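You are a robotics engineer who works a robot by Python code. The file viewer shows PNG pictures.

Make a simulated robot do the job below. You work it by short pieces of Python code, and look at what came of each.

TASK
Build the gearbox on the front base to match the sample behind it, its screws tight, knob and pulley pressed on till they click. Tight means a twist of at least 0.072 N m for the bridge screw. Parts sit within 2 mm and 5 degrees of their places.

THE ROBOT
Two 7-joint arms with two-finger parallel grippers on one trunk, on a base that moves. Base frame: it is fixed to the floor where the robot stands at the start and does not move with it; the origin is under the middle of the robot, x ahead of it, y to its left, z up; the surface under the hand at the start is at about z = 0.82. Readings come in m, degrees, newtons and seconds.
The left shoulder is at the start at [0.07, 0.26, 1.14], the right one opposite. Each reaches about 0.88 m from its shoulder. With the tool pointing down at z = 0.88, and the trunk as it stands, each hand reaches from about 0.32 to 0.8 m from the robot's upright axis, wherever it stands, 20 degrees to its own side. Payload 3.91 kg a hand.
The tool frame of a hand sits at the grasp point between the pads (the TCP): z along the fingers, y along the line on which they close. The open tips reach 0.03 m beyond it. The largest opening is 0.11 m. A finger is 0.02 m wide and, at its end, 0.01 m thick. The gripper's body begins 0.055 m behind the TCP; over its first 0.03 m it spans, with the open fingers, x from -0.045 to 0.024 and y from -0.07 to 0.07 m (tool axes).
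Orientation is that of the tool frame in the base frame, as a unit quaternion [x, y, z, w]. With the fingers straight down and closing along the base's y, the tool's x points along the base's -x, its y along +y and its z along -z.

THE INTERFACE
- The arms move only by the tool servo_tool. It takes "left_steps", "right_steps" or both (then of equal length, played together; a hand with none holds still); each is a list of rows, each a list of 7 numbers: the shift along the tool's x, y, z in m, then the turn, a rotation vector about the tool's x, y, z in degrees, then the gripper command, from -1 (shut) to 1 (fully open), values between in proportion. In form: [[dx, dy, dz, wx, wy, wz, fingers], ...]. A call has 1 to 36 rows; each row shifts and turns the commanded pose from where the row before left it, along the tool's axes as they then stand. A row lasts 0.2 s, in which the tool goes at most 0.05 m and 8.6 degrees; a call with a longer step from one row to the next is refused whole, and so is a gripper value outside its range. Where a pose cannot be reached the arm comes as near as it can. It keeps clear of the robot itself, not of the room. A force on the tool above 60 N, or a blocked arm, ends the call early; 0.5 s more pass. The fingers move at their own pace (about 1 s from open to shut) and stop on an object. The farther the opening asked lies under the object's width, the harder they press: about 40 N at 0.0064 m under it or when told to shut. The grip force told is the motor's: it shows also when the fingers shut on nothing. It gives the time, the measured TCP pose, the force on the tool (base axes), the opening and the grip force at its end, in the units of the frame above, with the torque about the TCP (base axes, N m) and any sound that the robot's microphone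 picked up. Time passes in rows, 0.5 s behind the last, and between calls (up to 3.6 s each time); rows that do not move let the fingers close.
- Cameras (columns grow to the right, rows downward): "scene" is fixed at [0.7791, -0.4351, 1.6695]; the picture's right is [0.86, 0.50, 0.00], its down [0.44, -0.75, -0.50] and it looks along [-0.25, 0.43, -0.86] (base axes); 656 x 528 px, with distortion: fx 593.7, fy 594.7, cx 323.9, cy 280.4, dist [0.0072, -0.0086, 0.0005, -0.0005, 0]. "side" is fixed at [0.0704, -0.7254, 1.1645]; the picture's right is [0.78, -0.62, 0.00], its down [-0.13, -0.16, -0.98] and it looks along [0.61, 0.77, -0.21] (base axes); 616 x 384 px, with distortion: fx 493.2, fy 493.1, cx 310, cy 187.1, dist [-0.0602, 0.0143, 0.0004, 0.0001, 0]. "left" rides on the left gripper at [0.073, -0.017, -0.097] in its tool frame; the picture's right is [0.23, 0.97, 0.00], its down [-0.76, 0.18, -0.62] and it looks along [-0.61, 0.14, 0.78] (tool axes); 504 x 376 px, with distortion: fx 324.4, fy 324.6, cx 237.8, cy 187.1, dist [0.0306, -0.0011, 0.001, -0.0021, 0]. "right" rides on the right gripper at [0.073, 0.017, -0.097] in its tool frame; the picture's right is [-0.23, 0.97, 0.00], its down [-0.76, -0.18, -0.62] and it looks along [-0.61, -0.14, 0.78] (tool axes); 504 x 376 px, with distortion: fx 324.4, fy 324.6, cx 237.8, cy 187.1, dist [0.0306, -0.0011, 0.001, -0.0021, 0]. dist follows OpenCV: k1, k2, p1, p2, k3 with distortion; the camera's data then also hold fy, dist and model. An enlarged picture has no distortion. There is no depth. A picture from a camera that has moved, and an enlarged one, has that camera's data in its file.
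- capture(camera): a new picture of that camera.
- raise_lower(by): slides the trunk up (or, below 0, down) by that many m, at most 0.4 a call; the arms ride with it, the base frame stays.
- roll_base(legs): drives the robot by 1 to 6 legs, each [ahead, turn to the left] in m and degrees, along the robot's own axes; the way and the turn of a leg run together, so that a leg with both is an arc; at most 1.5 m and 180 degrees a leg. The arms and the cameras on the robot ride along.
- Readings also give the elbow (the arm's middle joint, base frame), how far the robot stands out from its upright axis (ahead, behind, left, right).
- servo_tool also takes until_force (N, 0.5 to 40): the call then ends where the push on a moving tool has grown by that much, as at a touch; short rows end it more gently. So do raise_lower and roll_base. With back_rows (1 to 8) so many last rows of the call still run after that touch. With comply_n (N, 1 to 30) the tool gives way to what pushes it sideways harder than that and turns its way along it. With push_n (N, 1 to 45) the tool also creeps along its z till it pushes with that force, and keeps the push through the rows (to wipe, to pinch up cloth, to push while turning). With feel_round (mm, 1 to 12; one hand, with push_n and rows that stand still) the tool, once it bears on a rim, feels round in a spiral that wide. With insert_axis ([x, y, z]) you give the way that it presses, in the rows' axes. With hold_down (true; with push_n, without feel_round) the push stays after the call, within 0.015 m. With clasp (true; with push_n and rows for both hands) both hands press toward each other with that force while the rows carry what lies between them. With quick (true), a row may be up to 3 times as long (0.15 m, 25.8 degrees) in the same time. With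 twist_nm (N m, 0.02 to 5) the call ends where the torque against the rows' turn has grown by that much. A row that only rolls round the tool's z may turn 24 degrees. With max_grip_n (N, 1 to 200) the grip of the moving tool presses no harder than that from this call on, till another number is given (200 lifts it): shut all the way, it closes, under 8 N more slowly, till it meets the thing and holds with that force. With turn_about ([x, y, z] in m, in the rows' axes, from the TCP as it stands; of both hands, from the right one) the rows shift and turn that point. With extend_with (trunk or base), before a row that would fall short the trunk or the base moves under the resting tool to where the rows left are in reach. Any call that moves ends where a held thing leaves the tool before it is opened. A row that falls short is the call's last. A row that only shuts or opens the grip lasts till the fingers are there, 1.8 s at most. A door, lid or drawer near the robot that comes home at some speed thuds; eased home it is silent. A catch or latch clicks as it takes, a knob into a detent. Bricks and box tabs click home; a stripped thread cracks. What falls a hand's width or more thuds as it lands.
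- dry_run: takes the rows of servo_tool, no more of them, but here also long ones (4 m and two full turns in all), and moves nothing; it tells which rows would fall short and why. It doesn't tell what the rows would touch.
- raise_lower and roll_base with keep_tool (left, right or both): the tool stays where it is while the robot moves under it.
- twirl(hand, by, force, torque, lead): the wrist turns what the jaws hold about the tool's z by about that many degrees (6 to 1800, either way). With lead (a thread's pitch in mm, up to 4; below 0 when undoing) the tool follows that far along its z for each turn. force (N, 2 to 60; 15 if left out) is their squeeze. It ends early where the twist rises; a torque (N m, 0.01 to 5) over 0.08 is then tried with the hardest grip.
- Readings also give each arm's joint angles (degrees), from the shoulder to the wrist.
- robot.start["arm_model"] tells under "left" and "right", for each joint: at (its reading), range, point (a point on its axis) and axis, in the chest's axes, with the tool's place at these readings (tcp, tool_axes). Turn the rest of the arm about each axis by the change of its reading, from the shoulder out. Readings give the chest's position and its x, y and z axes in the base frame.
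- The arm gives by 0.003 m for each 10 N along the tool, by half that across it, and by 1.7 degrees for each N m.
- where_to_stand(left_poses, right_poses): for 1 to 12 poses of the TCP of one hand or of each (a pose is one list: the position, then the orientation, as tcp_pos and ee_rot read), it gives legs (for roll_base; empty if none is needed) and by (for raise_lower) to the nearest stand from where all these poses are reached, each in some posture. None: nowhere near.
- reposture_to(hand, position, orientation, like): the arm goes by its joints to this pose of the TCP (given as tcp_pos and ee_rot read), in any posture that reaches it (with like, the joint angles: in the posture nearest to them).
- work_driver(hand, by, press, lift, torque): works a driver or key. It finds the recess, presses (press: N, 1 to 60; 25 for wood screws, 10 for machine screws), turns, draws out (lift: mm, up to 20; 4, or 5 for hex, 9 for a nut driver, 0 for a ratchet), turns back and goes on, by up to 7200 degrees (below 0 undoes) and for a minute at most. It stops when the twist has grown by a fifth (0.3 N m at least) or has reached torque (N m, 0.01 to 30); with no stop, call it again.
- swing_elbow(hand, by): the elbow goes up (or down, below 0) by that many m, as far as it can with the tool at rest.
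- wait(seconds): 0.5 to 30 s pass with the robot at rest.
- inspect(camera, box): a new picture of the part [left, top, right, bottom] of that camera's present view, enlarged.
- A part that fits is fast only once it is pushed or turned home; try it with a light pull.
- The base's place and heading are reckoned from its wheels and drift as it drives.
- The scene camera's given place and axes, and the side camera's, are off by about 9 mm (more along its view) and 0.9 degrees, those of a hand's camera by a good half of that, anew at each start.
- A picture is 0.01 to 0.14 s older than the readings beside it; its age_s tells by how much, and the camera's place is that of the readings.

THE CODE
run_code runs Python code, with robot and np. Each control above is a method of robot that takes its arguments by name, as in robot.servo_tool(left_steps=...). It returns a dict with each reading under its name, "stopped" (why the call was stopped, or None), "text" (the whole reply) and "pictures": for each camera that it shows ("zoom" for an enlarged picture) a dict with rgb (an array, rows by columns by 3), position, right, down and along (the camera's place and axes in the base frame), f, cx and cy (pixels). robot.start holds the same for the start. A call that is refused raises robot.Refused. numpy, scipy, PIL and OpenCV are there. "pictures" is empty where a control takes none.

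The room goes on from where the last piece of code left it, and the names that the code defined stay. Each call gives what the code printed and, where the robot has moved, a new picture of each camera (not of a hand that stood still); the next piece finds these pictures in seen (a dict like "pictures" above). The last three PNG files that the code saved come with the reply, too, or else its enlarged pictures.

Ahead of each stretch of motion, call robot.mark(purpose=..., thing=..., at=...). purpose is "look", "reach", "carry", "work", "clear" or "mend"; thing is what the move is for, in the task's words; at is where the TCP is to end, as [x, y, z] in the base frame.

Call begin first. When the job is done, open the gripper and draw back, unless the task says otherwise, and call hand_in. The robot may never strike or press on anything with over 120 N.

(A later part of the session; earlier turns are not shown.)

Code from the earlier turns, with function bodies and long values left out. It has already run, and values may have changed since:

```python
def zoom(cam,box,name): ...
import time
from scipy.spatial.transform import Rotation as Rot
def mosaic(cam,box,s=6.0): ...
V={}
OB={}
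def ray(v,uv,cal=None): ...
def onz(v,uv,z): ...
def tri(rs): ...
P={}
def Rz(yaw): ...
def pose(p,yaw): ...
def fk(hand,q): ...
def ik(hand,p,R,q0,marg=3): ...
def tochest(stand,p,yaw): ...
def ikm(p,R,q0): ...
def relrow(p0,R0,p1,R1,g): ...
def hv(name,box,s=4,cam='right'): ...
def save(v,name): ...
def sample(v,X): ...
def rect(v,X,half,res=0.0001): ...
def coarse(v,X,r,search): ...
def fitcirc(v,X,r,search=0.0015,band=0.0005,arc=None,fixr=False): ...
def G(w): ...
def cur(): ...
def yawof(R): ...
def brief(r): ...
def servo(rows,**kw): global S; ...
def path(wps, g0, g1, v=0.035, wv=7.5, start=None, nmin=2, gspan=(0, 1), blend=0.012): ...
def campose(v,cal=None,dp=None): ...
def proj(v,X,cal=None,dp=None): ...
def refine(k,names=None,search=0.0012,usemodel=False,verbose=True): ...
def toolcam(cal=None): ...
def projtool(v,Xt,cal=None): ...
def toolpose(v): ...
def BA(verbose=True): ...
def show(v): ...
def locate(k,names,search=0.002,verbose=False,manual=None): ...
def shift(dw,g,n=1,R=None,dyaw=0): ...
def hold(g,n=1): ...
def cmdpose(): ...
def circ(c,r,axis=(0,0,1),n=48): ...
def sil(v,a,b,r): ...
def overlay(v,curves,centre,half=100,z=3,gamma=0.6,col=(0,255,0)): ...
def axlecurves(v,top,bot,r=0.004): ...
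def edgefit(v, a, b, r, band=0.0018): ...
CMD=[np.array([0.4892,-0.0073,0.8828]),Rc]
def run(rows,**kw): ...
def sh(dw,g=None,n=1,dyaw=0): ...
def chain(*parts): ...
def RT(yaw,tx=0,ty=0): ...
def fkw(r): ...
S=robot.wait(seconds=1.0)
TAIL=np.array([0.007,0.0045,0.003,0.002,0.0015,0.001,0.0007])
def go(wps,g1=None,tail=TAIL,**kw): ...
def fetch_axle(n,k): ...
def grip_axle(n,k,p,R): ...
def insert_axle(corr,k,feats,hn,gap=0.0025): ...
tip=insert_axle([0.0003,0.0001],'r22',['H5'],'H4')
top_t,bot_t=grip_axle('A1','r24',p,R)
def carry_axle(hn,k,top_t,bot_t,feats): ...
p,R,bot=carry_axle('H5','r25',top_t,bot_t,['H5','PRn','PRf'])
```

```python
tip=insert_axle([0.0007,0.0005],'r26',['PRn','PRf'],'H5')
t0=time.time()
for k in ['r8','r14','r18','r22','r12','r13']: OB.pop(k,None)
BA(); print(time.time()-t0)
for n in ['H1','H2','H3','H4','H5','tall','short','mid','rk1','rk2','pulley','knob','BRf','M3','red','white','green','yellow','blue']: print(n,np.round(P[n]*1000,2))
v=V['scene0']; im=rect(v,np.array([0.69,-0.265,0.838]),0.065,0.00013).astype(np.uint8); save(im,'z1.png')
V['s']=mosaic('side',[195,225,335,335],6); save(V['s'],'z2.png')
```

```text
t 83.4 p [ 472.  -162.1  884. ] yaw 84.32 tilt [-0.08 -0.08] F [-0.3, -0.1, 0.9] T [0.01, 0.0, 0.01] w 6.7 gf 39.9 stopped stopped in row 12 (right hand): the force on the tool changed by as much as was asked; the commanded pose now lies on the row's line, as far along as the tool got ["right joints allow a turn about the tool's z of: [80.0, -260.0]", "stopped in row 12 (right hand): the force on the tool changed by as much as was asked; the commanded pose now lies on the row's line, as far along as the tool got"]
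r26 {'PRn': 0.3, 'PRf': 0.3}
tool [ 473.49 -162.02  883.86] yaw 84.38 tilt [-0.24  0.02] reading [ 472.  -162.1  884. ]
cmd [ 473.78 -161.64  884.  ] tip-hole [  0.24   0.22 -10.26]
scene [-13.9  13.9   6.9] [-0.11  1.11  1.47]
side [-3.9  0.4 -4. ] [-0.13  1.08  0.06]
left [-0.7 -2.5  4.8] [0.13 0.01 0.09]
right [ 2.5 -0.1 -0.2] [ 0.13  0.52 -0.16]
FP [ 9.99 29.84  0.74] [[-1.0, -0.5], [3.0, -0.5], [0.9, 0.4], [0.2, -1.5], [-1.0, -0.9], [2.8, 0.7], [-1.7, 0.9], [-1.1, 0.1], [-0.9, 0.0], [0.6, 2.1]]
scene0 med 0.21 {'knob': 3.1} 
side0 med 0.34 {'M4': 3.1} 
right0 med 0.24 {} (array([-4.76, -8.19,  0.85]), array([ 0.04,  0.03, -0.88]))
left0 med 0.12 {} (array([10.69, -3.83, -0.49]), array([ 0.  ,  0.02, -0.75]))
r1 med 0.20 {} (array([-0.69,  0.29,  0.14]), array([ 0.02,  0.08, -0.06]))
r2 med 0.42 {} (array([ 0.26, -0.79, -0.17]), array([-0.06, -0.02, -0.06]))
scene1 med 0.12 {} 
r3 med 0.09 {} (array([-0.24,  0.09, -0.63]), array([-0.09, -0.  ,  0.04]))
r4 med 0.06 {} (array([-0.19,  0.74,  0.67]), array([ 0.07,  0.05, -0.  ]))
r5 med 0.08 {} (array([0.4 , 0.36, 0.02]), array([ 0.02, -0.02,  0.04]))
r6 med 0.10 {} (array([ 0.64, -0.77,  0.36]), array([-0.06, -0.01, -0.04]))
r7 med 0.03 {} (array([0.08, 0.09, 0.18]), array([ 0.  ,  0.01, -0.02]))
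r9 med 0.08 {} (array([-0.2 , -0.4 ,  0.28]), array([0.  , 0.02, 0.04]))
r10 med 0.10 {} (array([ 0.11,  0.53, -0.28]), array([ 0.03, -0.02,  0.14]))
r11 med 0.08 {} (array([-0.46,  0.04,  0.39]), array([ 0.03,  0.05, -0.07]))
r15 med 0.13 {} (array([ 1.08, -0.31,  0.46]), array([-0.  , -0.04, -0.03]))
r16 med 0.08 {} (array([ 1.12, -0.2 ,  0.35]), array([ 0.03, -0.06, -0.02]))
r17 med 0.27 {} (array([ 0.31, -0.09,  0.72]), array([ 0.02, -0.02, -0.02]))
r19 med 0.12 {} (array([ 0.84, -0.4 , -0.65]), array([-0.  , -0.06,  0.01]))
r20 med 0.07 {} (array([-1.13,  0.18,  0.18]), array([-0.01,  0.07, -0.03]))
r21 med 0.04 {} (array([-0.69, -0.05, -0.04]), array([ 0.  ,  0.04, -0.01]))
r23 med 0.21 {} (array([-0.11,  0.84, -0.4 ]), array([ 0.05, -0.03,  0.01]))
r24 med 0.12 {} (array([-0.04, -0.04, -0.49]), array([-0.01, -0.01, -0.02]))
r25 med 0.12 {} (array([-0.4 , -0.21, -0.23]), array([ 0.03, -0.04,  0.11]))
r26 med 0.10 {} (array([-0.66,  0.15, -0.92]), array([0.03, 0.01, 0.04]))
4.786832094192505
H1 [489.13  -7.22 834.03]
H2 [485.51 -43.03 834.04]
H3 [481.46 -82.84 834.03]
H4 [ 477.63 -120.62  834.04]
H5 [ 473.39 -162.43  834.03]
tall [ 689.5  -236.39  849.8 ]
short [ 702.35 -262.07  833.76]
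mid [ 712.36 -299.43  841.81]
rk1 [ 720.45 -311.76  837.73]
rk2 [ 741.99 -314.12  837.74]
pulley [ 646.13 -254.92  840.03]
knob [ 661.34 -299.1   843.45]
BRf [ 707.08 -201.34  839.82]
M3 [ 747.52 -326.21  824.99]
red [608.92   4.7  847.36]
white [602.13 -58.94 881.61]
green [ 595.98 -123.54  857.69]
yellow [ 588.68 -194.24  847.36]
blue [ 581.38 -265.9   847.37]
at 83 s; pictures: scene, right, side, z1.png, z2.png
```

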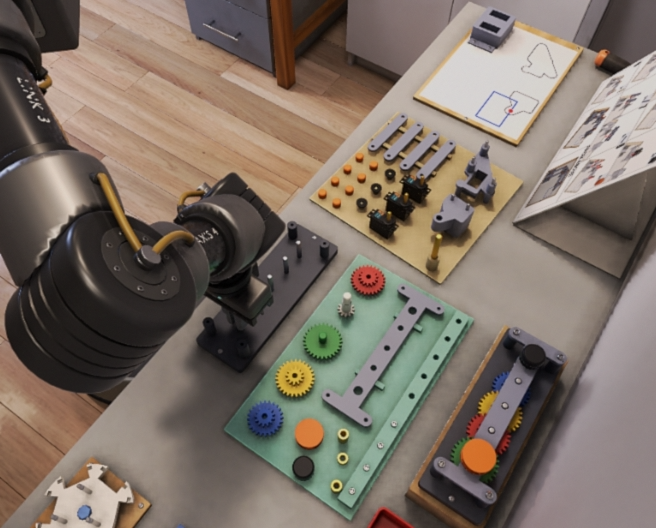

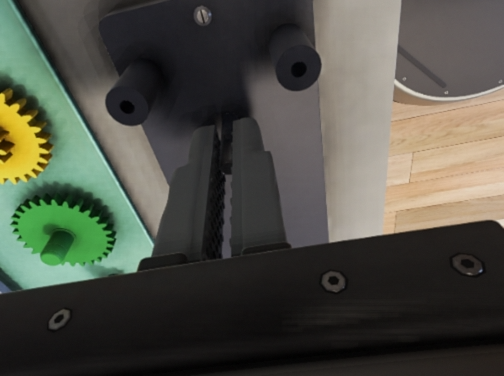

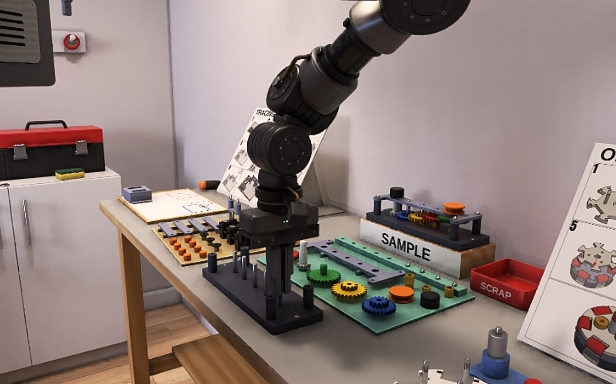

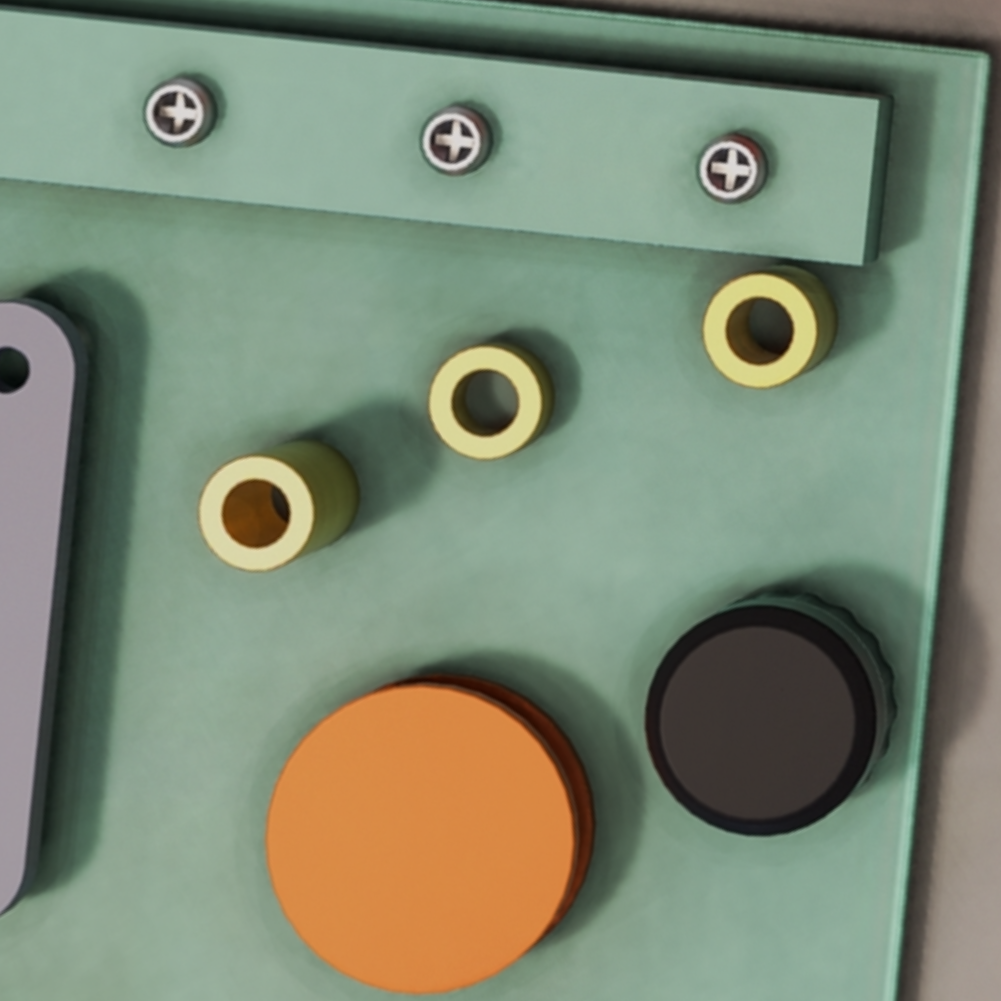

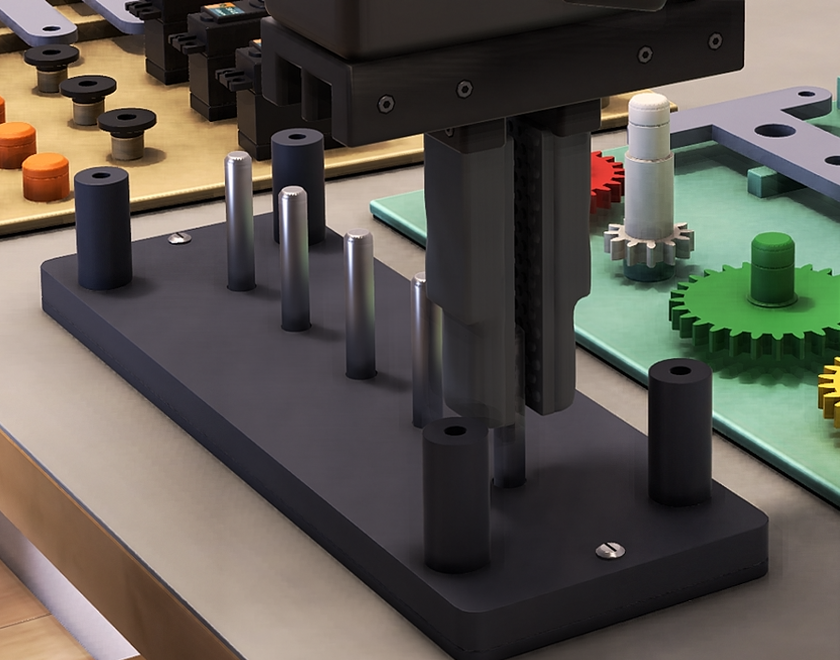

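```python
MAT=0.8258; BASE=0.83403
CMD[0]=np.array([0.4735,-0.1620,0.8839]); CMD[1]=RT(84.25,-0.12,-0.05)
def release(thing,w,ups=(0.012,0.022),nh=2):
    c=CMD[0]; robot.mark(purpose='clear',thing=thing,at=[float(c[0]),float(c[1]),float(c[2]+sum(ups))])
    rows=hold(G(w),nh)
    for u in ups: rows+=sh([0,0,u],G(w))
    return run(rows)
def travel(tgt,yaw,zc,g1=None,up=0.0,zin=0.035,v=0.03,tail=TAIL):
    c=CMD[0].copy(); tgt=np.array(tgt,float); R0=CMD[1]
    dy=(yaw-yawof(R0)+180)%360-180 if yaw is not None else 0
    Ry=lambda f: Rot.from_euler('z',dy*f,degrees=True)*R0
    u=(tgt-c)[:2]; L=np.linalg.norm(u); u/=L; e=min(0.03,L/3)
    w=[]
    if up: w.append((c+[0,0,up],R0))
    zt=min(tgt[2]+zin,zc-0.002)
    w+=[([c[0]+e*u[0]*.7,c[1]+e*u[1]*.7,zc],Ry(0.7*e/L)),([tgt[0]-e*u[0],tgt[1]-e*u[1],zc],Ry(1-e/L)),([tgt[0],tgt[1],zt],Ry(1)),(tgt,Ry(1))]
    return go(w,g1,tail=tail,v=v)
release('axle',0.02)
a=P['tall']; tg=[a[0],a[1],a[2]-0.012+0.03]
robot.mark(purpose='reach',thing='tall spacer',at=[float(x) for x in tg])
run(travel(tg,None,0.93,G(0.023),zin=0.04))
hv('r27',[100,0,400,240],4); p,R=locate('r27',['tall','short','BRn','BRf','B5','B4','pulley'],verbose=True)
print('cmd',np.round(CMD[0]*1000,2),'in tool',np.round(R.inv().apply(a-p)*1000,2))
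V['scene2']=mosaic('scene',[190,215,345,378],6); V['side2']=mosaic('side',[195,225,335,335],6)
save(V['r27'],'z1.png');save(V['scene2'],'z2.png');save(V['side2'],'z3.png')
```

```text
t 85.2 p [ 472.5 -162.2  918.3] yaw 84.32 tilt [0. 0.] F [0.8, -0.7, -0.2] T [-0.04, 0.04, 0.0] w 20.3 gf 0.1 stopped None ["right joints allow a turn about the tool's z of: [70.0, -260.0]"]
t 89.0 p [ 688.7 -237.9  867.3] yaw 84.32 tilt [ 0.16 -0.01] F [0.7, -0.5, 0.3] T [-0.01, -0.04, -0.01] w 23.5 gf 0.0 stopped None ["right joints allow a turn about the tool's z of: [120.0, -230.0]"]
r27 tall:ok d[0.38 0.07] r7.31 e0.027; short:ok d[0.39 0.13] r7.38 e0.025; BRn:ok d[0.39 0.01] r3.03 e0.024; BRf:ok d[ 0.36 -0.02] r3.01 e0.024; pulley:ok d[ 0.43 -0.01] r19.92 e0.001
r27 {'tall': 0.2, 'short': 0.4, 'BRn': 0.2, 'BRf': 0.4, 'pulley': 0.4}
tool [ 688.92 -236.85  866.59] yaw 84.32 tilt [ 0.06 -0.19] reading [ 688.7 -237.9  867.3]
cmd [ 689.5  -236.39  867.8 ] in tool [-0.57 -0.5  16.79]
at 89 s; pictures: scene, right, side, z1.png, z2.png, z3.png
```

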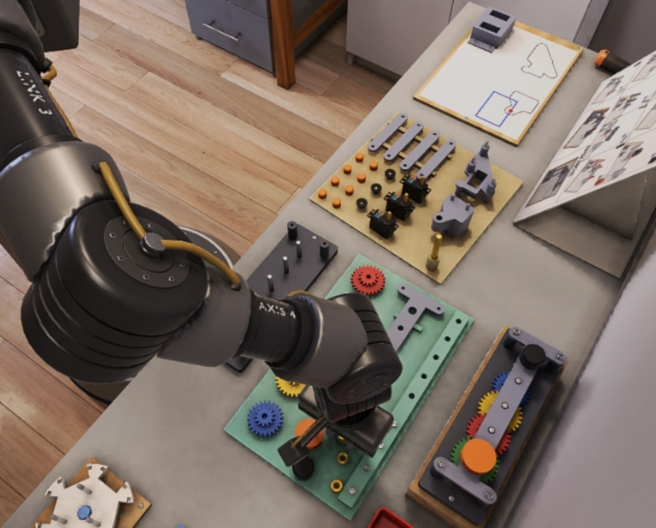

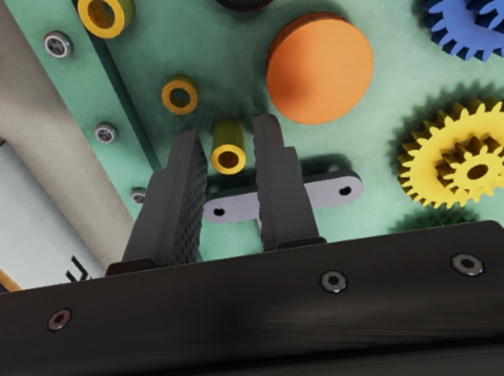

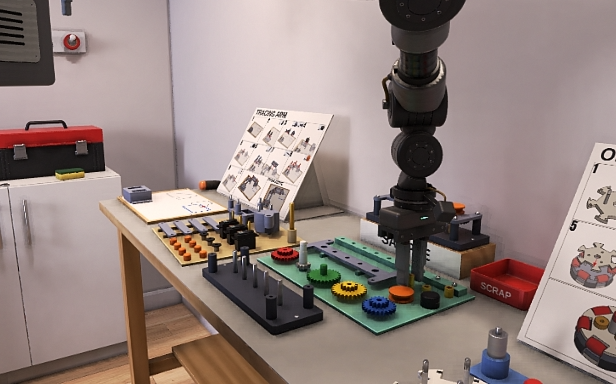

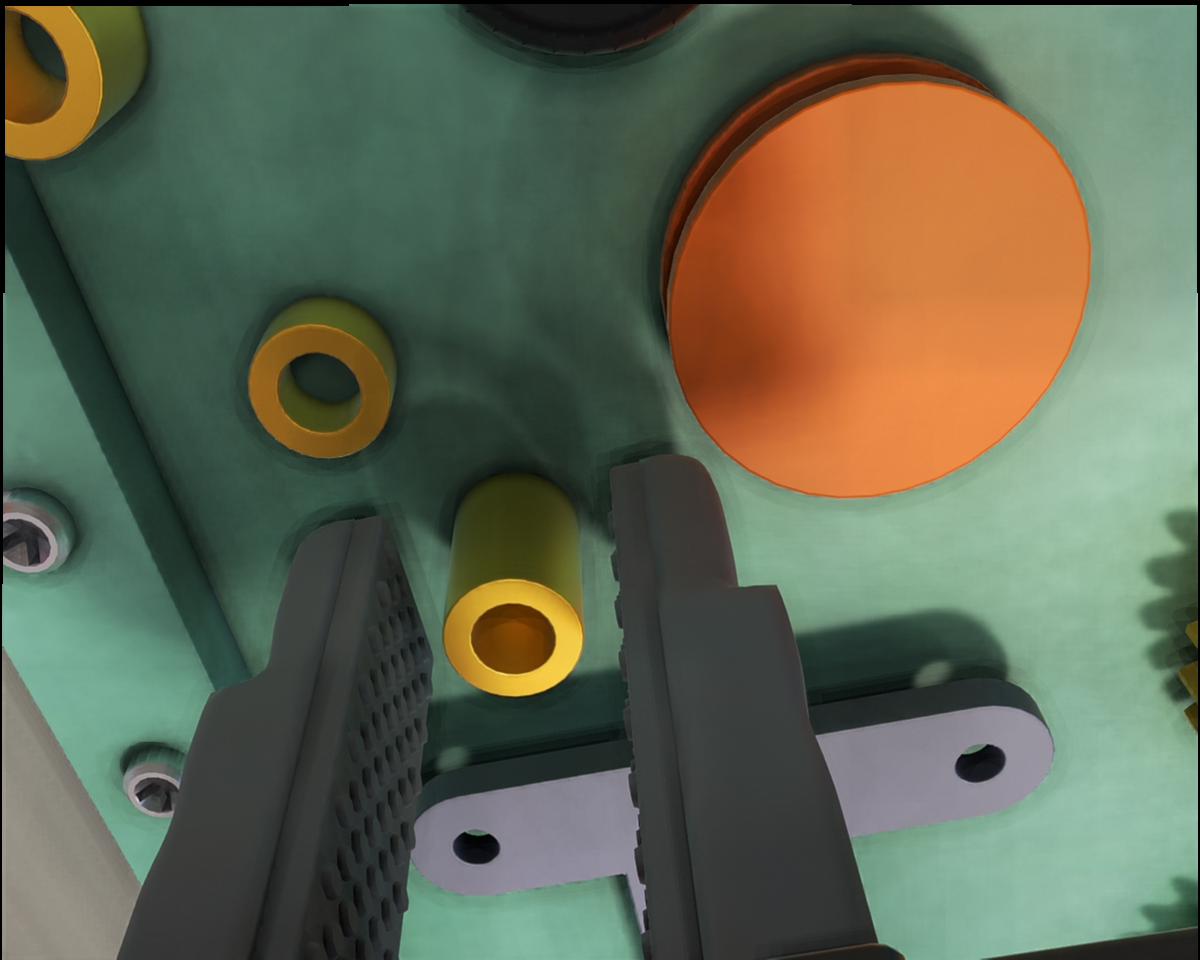

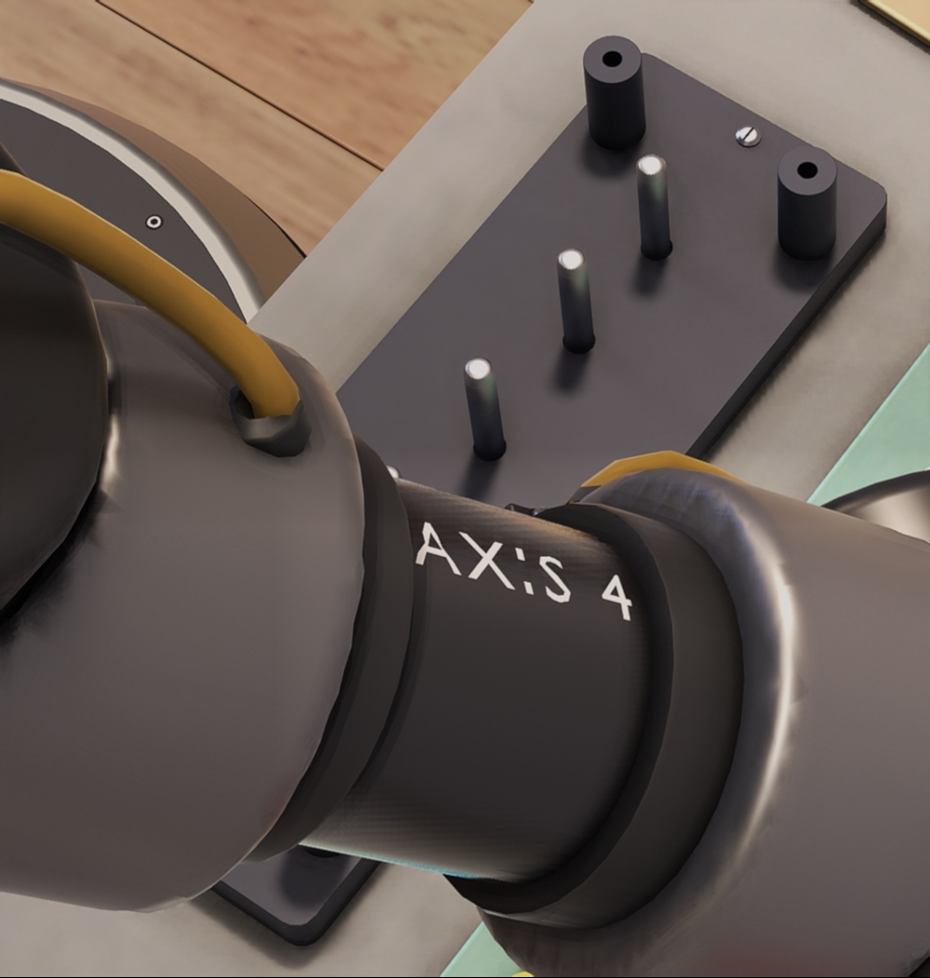

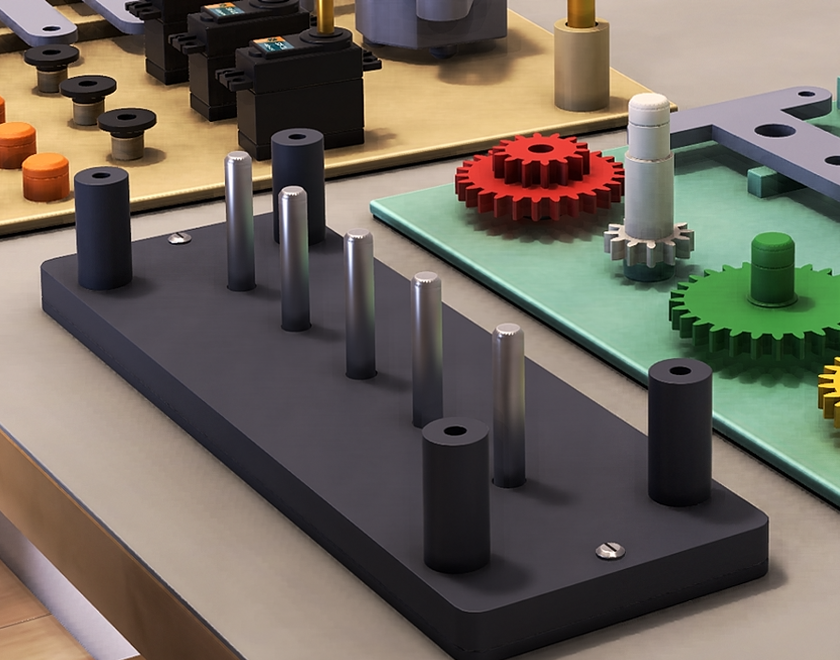

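```python
sc={1:(652,165),2:(570,259),3:(478,368)}; sd={1:(238,156),2:(293,191),3:(359,234),4:(427,276),5:(509,329)}
for i in sc:
    X=tri([ray(V['scene2'],sc[i]),ray(V['side2'],sd[i])]); print(i,np.round((X-P[f'H{i}'])*1000,2))
for i in sd:
    h=P[f'H{i}']; print(i,np.round(edgefit(V['side2'],h+[0,0,0.028],h+[0,0,0.036],0.004,0.0012)[0]*1000,2),np.round(proj(V['side2'],h+[0,0,0.0395])-sd[i],1))
def ring(v,X,ro=0.00725,ri=0.0043):
    A,r1,e1=fitcirc(v,X,ri,0.0012); return A,r1,e1
print(ring(V['r27'],P['tall']))
d=a-(p+CMD[0])/2-R.apply([0,-0.0001,0]); d[2]=0
run(sh(d,G(0.019))+hold(G(0.016))+hold(-1,2))
hv('r28',[100,0,400,240],4); p,R=locate('r28',['short','BRn','BRf','pulley'])
X,rr,e=ring(V['r28'],P['tall']); print(np.round((X-P['tall'])*1000,2),rr,e)
top_t=R.inv().apply(X-p); bot_t=R.inv().apply(X-[0,0,0.024]-p); print('in hand',np.round(top_t*1000,2),np.round(bot_t*1000,2))
save(V['r28'],'z1.png')
```

```text
1 [ 0.26 -0.07 40.42]
2 [-2.000e-02 -2.200e-01  4.076e+01]
3 [ 0.09  0.05 40.6 ]
1 [0.14 0.06] [-0.9  3.1]
2 [-0.08  0.12] [-0.8  3.7]
3 [ 1.08 -0.04] [-1.   3.4]
4 [1.1 0. ] [-1.4  5.2]
5 [0.04 0.14] [-2.   4.9]
(array([ 0.68947429, -0.23638595,  0.84979897]), np.float64(0.004448198032787873), np.float64(0.02268520450856527))
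t 90.4 p [ 690.2 -236.8  867.7] yaw 84.41 tilt [0. 0.] F [0.9, 0.5, 1.9] T [0.01, 0.03, -0.01] w 12.5 gf 39.7 stopped None ["right joints allow a turn about the tool's z of: [120.0, -230.0]"]
r28 {'short': 0.5, 'BRn': 0.2, 'BRf': 0.2, 'pulley': 0.5}
tool [ 690.25 -236.21  866.91] yaw 84.35 tilt [ 0.02 -0.14] reading [ 690.2 -236.8  867.7]
[ 0.8 -0.   0. ] 0.004444813650643046 0.025706062509889098
in hand [ 0.15 -0.06 17.11] [ 0.09 -0.05 41.11]
at 90 s; pictures: scene, right, side, z1.png
```

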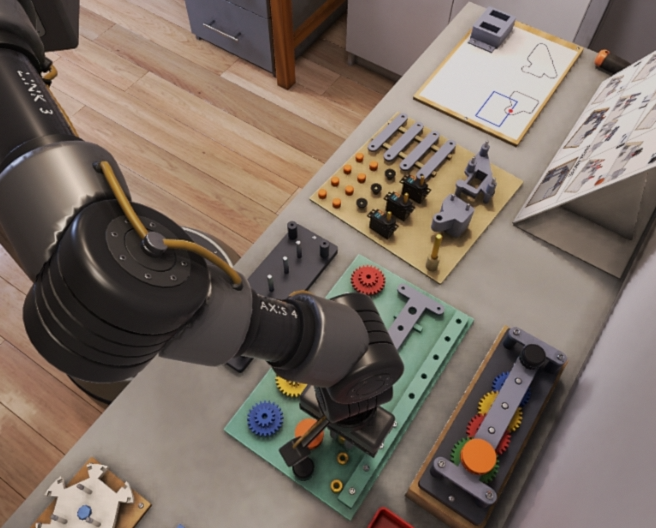

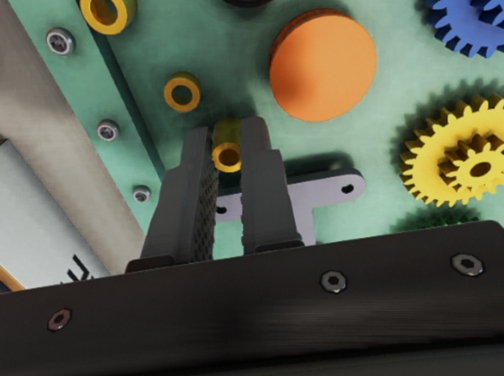

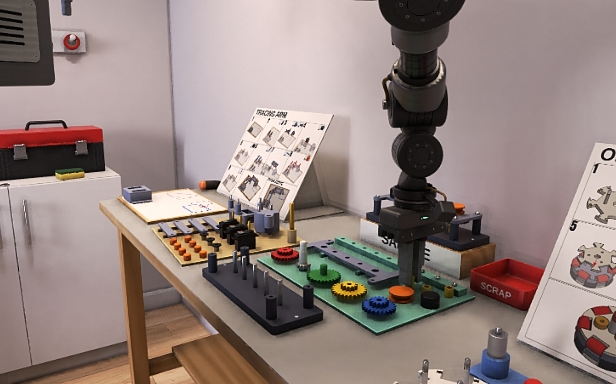

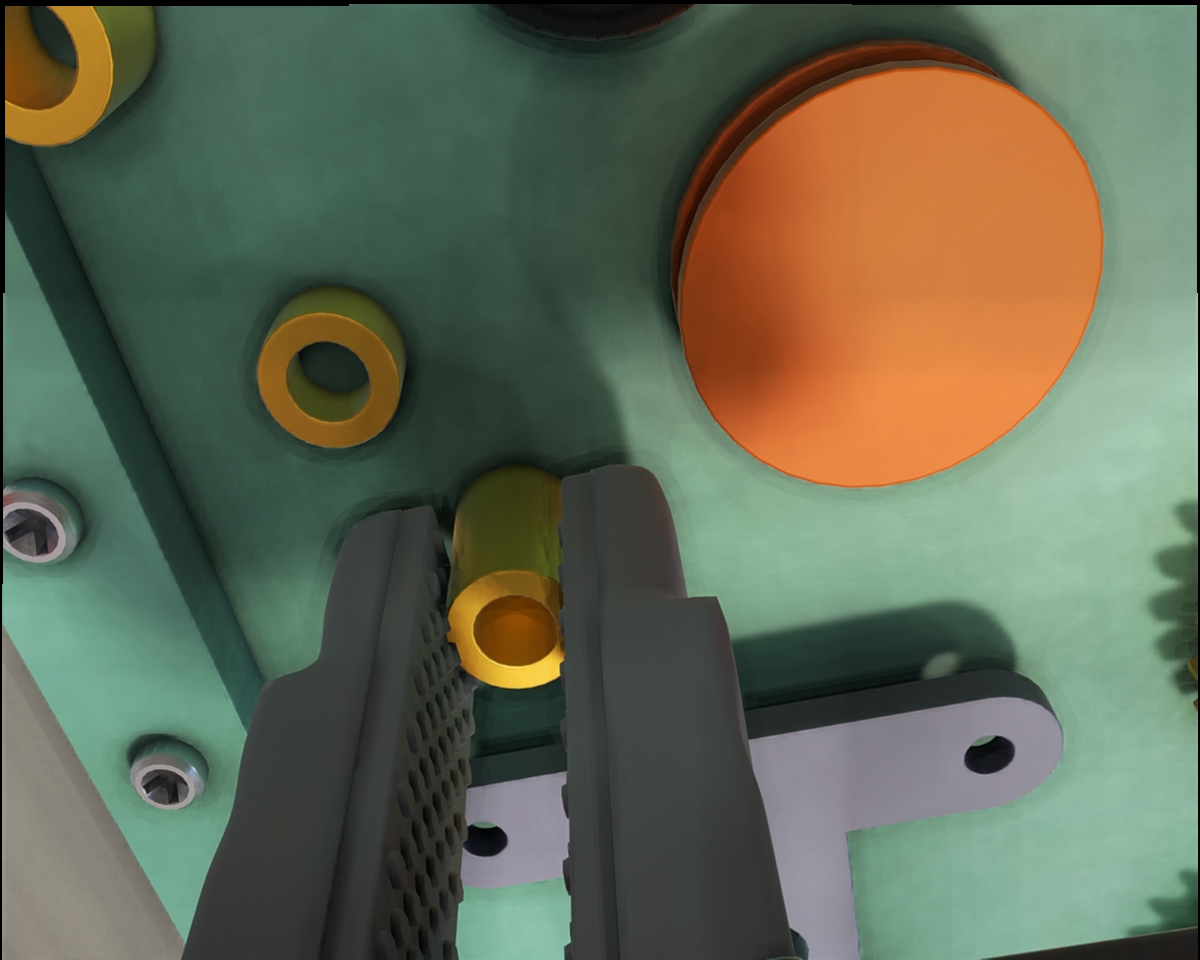

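```python
AXT=BASE+0.0406
for i in range(1,6): P[f'T{i}']=P[f'H{i}']+[0,0,0.0406]
def sidez(X,k='s',hw=50):
    uv=proj(V['side0'],X)/6+[195,178]; V[k]=mosaic('side',[uv[0]-hw,uv[1]-31,uv[0]+hw,uv[1]+31],6); return V[k]
def carry_ring(thing,i,k,top_t,bot_t,feats,yaw=None,ro=0.00725,zc=None,bias=(0,0,0),gap=0.003,box=(100,0,380,240),up=0.015):
    T=P[f'T{i}']; Ra=cur()[1]
    if yaw is not None: Ra=Rot.from_euler('z',yaw-yawof(Ra),degrees=True)*Ra
    h=T+[0,0,gap]-Ra.apply(bot_t)+bias
    robot.mark(purpose='carry',thing=thing,at=[float(h[0]),float(h[1]),float(h[2]-0.0436)])
    run(travel(h,yaw,zc or h[2]+0.028,up=up,zin=0.022))
    return look_ring(i,k,top_t,bot_t,feats,ro,box)
def look_ring(i,k,top_t,bot_t,feats,ro=0.00725,box=(100,0,380,240)):
    T=P[f'T{i}']
    hv(k,list(box),4); p,R=locate(k,feats)
    top=p+R.apply(top_t); bot=p+R.apply(bot_t); sidez(T)
    print('cmd',np.round(CMD[0]*1000,2),'bore-axle',np.round((bot-T)*1000,2))
    H=P[f'H{i}']
    save(np.hstack([overlay(V[kk],sil(V[kk],bot,top,ro)+[circ(bot,ro),circ(top,0.0044)]+sil(V[kk],H,T,0.004)+[circ(H,0.0043)],bot,h_,z_) for kk,h_,z_ in((k,200,1.75),('s',87.5,4))]),'z1.png')
    return p,R,bot
top_t[1]=bot_t[1]=-0.0001
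p,R,bot=carry_ring('tall spacer',5,'r29',top_t,bot_t,['PRn','PRf'])
```

```text
t 94.6 p [ 472.9 -163.2  917.7] yaw 84.41 tilt [0. 0.] F [0.1, 0.7, -0.7] T [-0.03, -0.01, 0.0] w 12.5 gf 40.4 stopped None ["right joints allow a turn about the tool's z of: [70.0, -260.0]"]
r29 {'PRn': 0.2, 'PRf': 0.2}
tool [ 473.56 -161.86  917.68] yaw 84.47 tilt [-0.02 -0.06] reading [ 472.9 -163.2  917.7]
cmd [ 473.3  -162.33  918.74] bore-axle [0.25 0.42 1.94]
at 95 s; pictures: scene, right, side, z1.png
```

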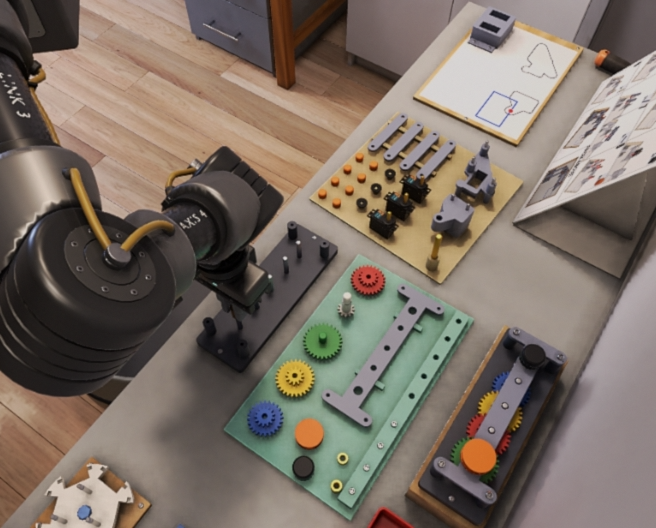

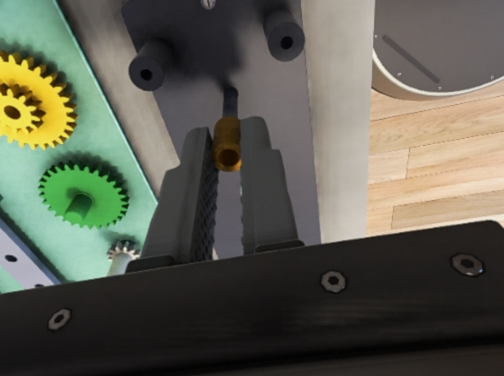

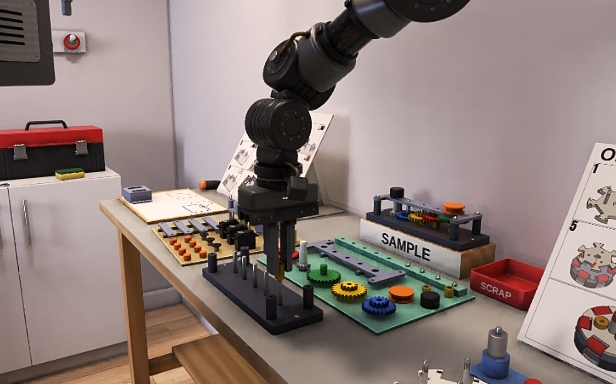

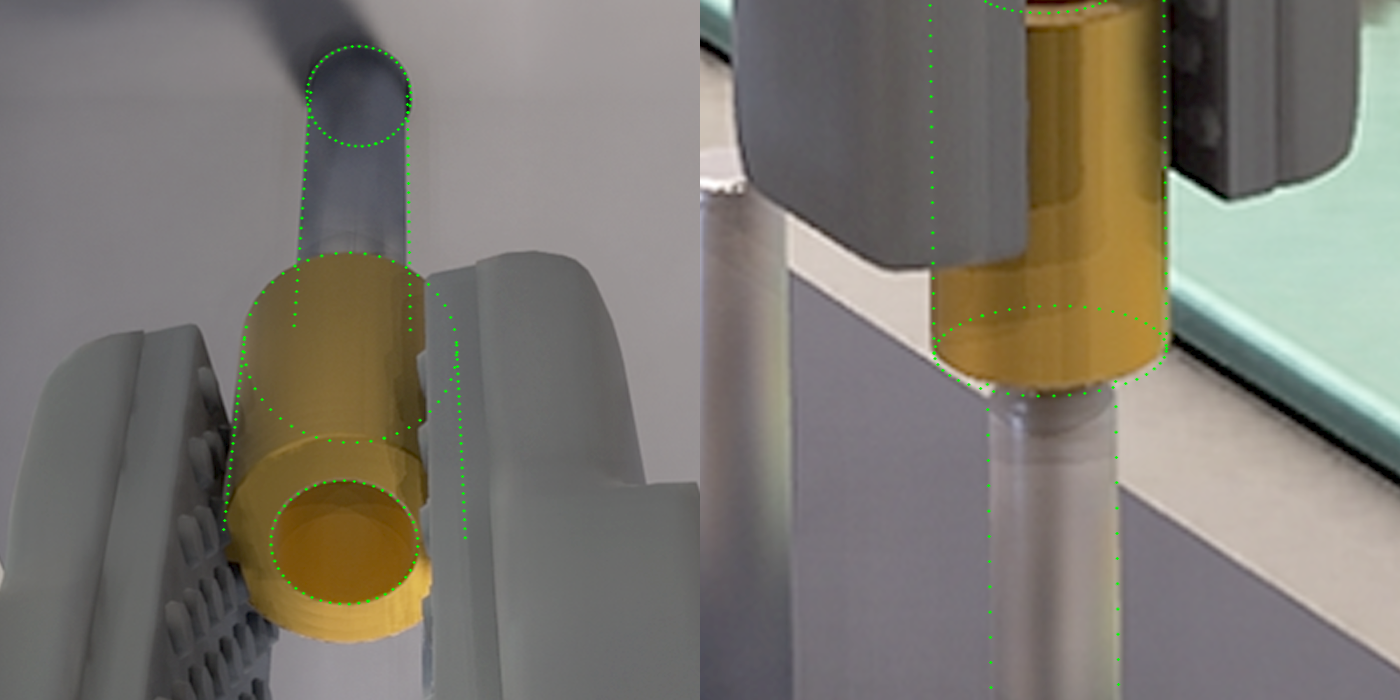

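```python
def slide(corr,dist,force=5,extra=0.004):
    rows=sh([corr[0],corr[1],-0.0012],-1)+sh([0,0,-0.0048],-1,3)
    mid=dist-0.006-0.006; n=int(np.ceil(mid/0.005))
    rows+=sh([0,0,-mid],-1,n)+sh([0,0,-0.004],-1,2)+sh([0,0,-0.002-extra],-1,5)
    return run(rows,until_force=force)
def after(k,feats,bot_t,ref,box=(100,0,380,240)):
    hv(k,list(box),4); p,R=locate(k,feats); d=p+R.apply(bot_t)-ref
    print('cmd',np.round(CMD[0]*1000,2),'bottom-seat',np.round(d*1000,2)); return p,R,d
r=slide([-0.0001,-0.0002],0.0426)
p,R,d=after('r30',['PRn','PRf'],bot_t,P['H5']); save(sidez(P['H5']+[0,0,0.02]),'z1.png')
```

```text
t 98.8 p [ 472.7 -162.4  874.5] yaw 84.32 tilt [0. 0.] F [-0.4, 0.0, 0.4] T [0.0, 0.04, -0.02] w 12.5 gf 40.1 stopped stopped in row 18 (right hand): the force on the tool changed by as much as was asked; the commanded pose now lies on the row's line, as far along as the tool got ["right joints allow a turn about the tool's z of: [80.0, -260.0]", "stopped in row 18 (right hand): the force on the tool changed by as much as was asked; the commanded pose now lies on the row's line, as far along as the tool got"]
r30 {'PRn': 0.2, 'PRf': 0.1}
tool [ 473.35 -161.79  874.99] yaw 84.44 tilt [-0.02 -0.08] reading [ 472.7 -162.4  874.5]
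cmd [ 473.2  -162.53  874.5 ] bottom-seat [ 0.04  0.48 -0.16]
at 99 s; pictures: scene, right, side, z1.png
```

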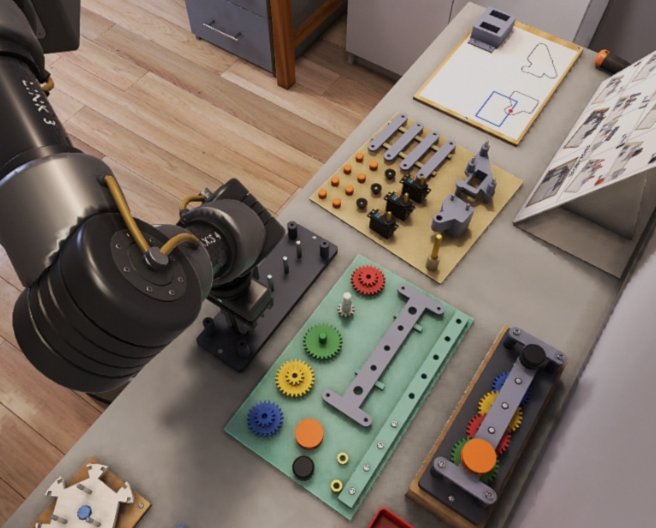

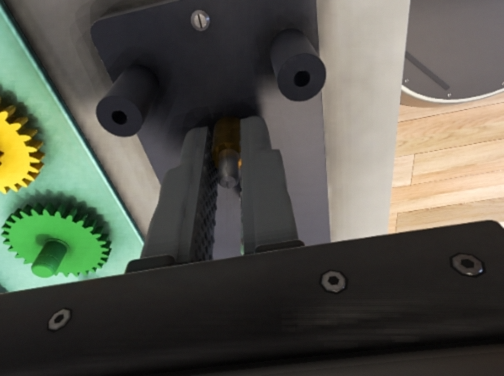

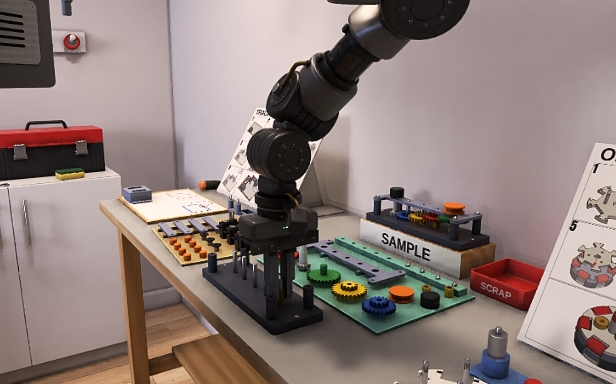

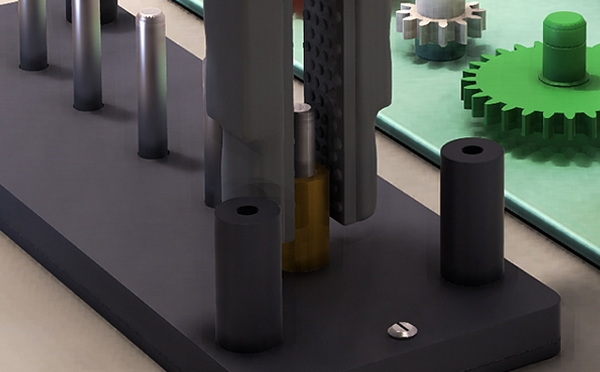

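```python
CMD[0]=np.array([0.4733,-0.1622,0.8749]); CMD[1]=RT(84.3,0,-0.05)
release('tall spacer',0.023,ups=(0.012,0.026))
a=P['mid']; nrm=np.array([0.995,-0.0995,0]); tg=a-0.0032*nrm; tg[2]=a[2]-0.011+0.03
robot.mark(purpose='reach',thing='middle spacer',at=[float(x) for x in tg])
rows=travel(tg,-5.7,0.925,G(0.024),zin=0.04); print(len(rows), robot.dry_run(right_steps=rows)['text'])
run(rows); print(S['right_joint angles'])
hv('r31',[100,0,400,240],4); p,R=locate('r31',['mid','short','BRn','BRf','pulley'],verbose=True)
print('cmd',np.round(CMD[0]*1000,2),'in tool',np.round(R.inv().apply(a-p)*1000,2)); save(V['r31'],'z1.png')
```

```text
t 100.3 p [ 474.2 -163.7  912.5] yaw 84.32 tilt [0.08 0.08] F [0.2, 0.1, 0.1] T [-0.02, 0.0, -0.01] w 23.0 gf 0.0 stopped None ["right joints allow a turn about the tool's z of: [80.0, -260.0]"]
22 every row is in reach
t 105.0 p [ 708.4 -302.2  858.9] yaw -5.50 tilt [-0.35 -0.21] F [0.7, -0.1, 0.0] T [-0.05, -0.01, 0.01] w 23.0 gf 0.0 stopped None ["right joints allow a turn about the tool's z of: [40.0, -310.0]"]
[67.0, 73.2, -112.3, 68.1, -46.3, 8.9, 134.7]
r31 mid:ok d[-0.13  0.3 ] r7.41 e0.025; short:ok d[-0.03  0.07] r7.31 e0.023
r31 {'mid': 0.3, 'short': 0.2}
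tool [ 709.31 -300.49  860.  ] yaw -5.51 tilt [-0.22 -0.17] reading [ 708.4 -302.2  858.9]
cmd [ 709.17 -299.11  860.81] in tool [-3.    1.41 18.18]
at 105 s; pictures: scene, right, side, z1.png
```

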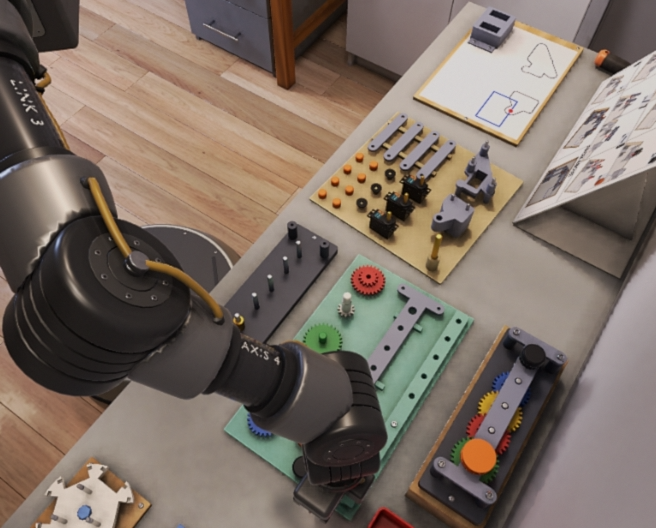

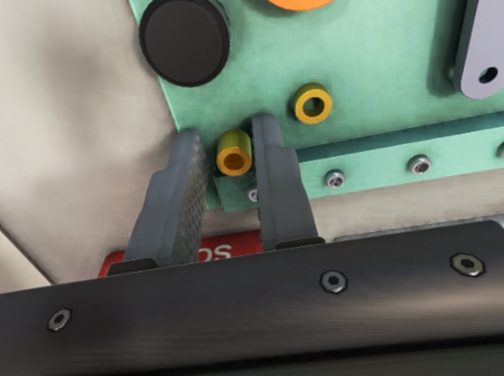

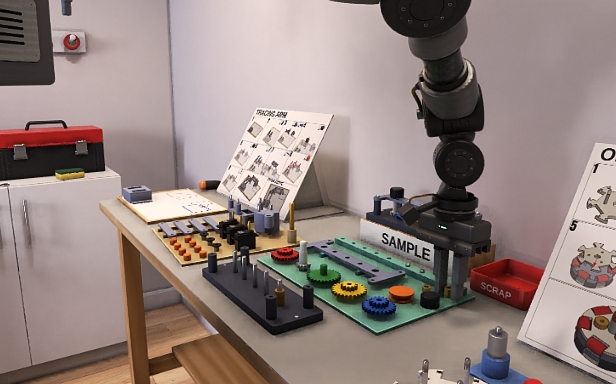

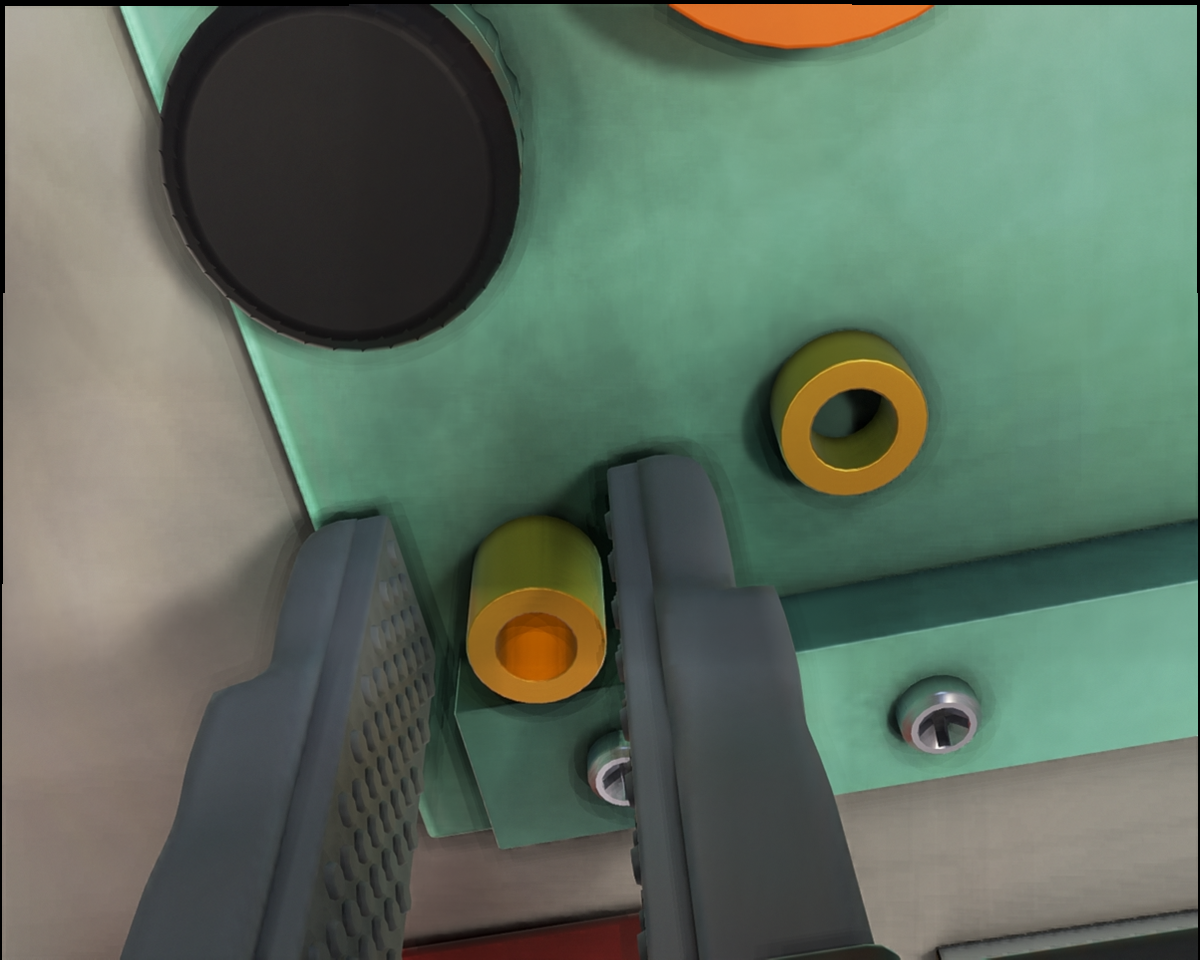

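```python
def grip_ring(n,k,p,R,feats,w0,hgt,ri=0.0044,xoff=0.0,box=(100,0,400,240),wlo=0.011,whi=0.015):
    a=P[n]; d=a-(p+CMD[0])/2-R.apply([xoff,-0.0001,0]); d[2]=0
    assert np.linalg.norm(d)<0.0025
    run(sh(d,G(w0+0.005))+hold(G(w0+0.002))+hold(-1,2))
    hv(k,list(box),4); p,R=locate(k,feats)
    X,rr,e=fitcirc(V[k],a,ri,0.0015); print('moved',np.round((X-a)*1000,2),rr,e)
    top=R.inv().apply(X-p); bot=R.inv().apply(X-[0,0,hgt]-p); print('cmd',np.round(CMD[0]*1000,2),'in hand',np.round(top*1000,2),np.round(bot*1000,2))
    assert wlo<S['right_gripper_width']<whi
    return top,bot
top_t,bot_t=grip_ring('mid','r32',p,R,['short'],0.0145,0.016,xoff=-0.003)
bot_t[1]=top_t[1]
p,R,bot=carry_ring('middle spacer',4,'r33',top_t,bot_t,['yellow'],yaw=84.3,box=(0,0,380,240),up=0.018)
save(V['r33'],'z2.png')
```

```text
t 106.2 p [ 707.8 -300.5  859.2] yaw -5.50 tilt [-0.35 -0.21] F [-1.1, -0.6, 0.6] T [-0.02, -0.03, 0.01] w 13.5 gf 39.9 stopped None ["right joints allow a turn about the tool's z of: [40.0, -310.0]"]
r32 {'short': 0.0}
tool [ 709.4  -299.78  858.98] yaw -5.62 tilt [-0.38 -0.17] reading [ 707.8 -300.5  859.2]
moved [ 0.09 -0.75  0.  ] 0.004408139483311481 0.025467374261151088
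cmd [ 709.31 -298.35  860.81] in hand [-3.18 -0.03 17.16] [-3.280e+00  3.000e-02  3.316e+01]
t 111.1 p [ 477.2 -124.2  910.3] yaw 84.25 tilt [-0.49 -0.14] F [0.4, -0.3, 0.0] T [0.04, 0.04, 0.02] w 13.5 gf 40.0 stopped None ["right joints allow a turn about the tool's z of: [70.0, -270.0]"]
r33 {}
tool [ 477.47 -123.26  910.73] yaw 84.27 tilt [-0.44 -0.23] reading [ 477.2 -124.2  910.3]
cmd [ 477.15 -123.67  910.81] bore-axle [-0.05  0.48  2.92]
at 111 s; pictures: scene, right, side, z1.png, z2.png
```

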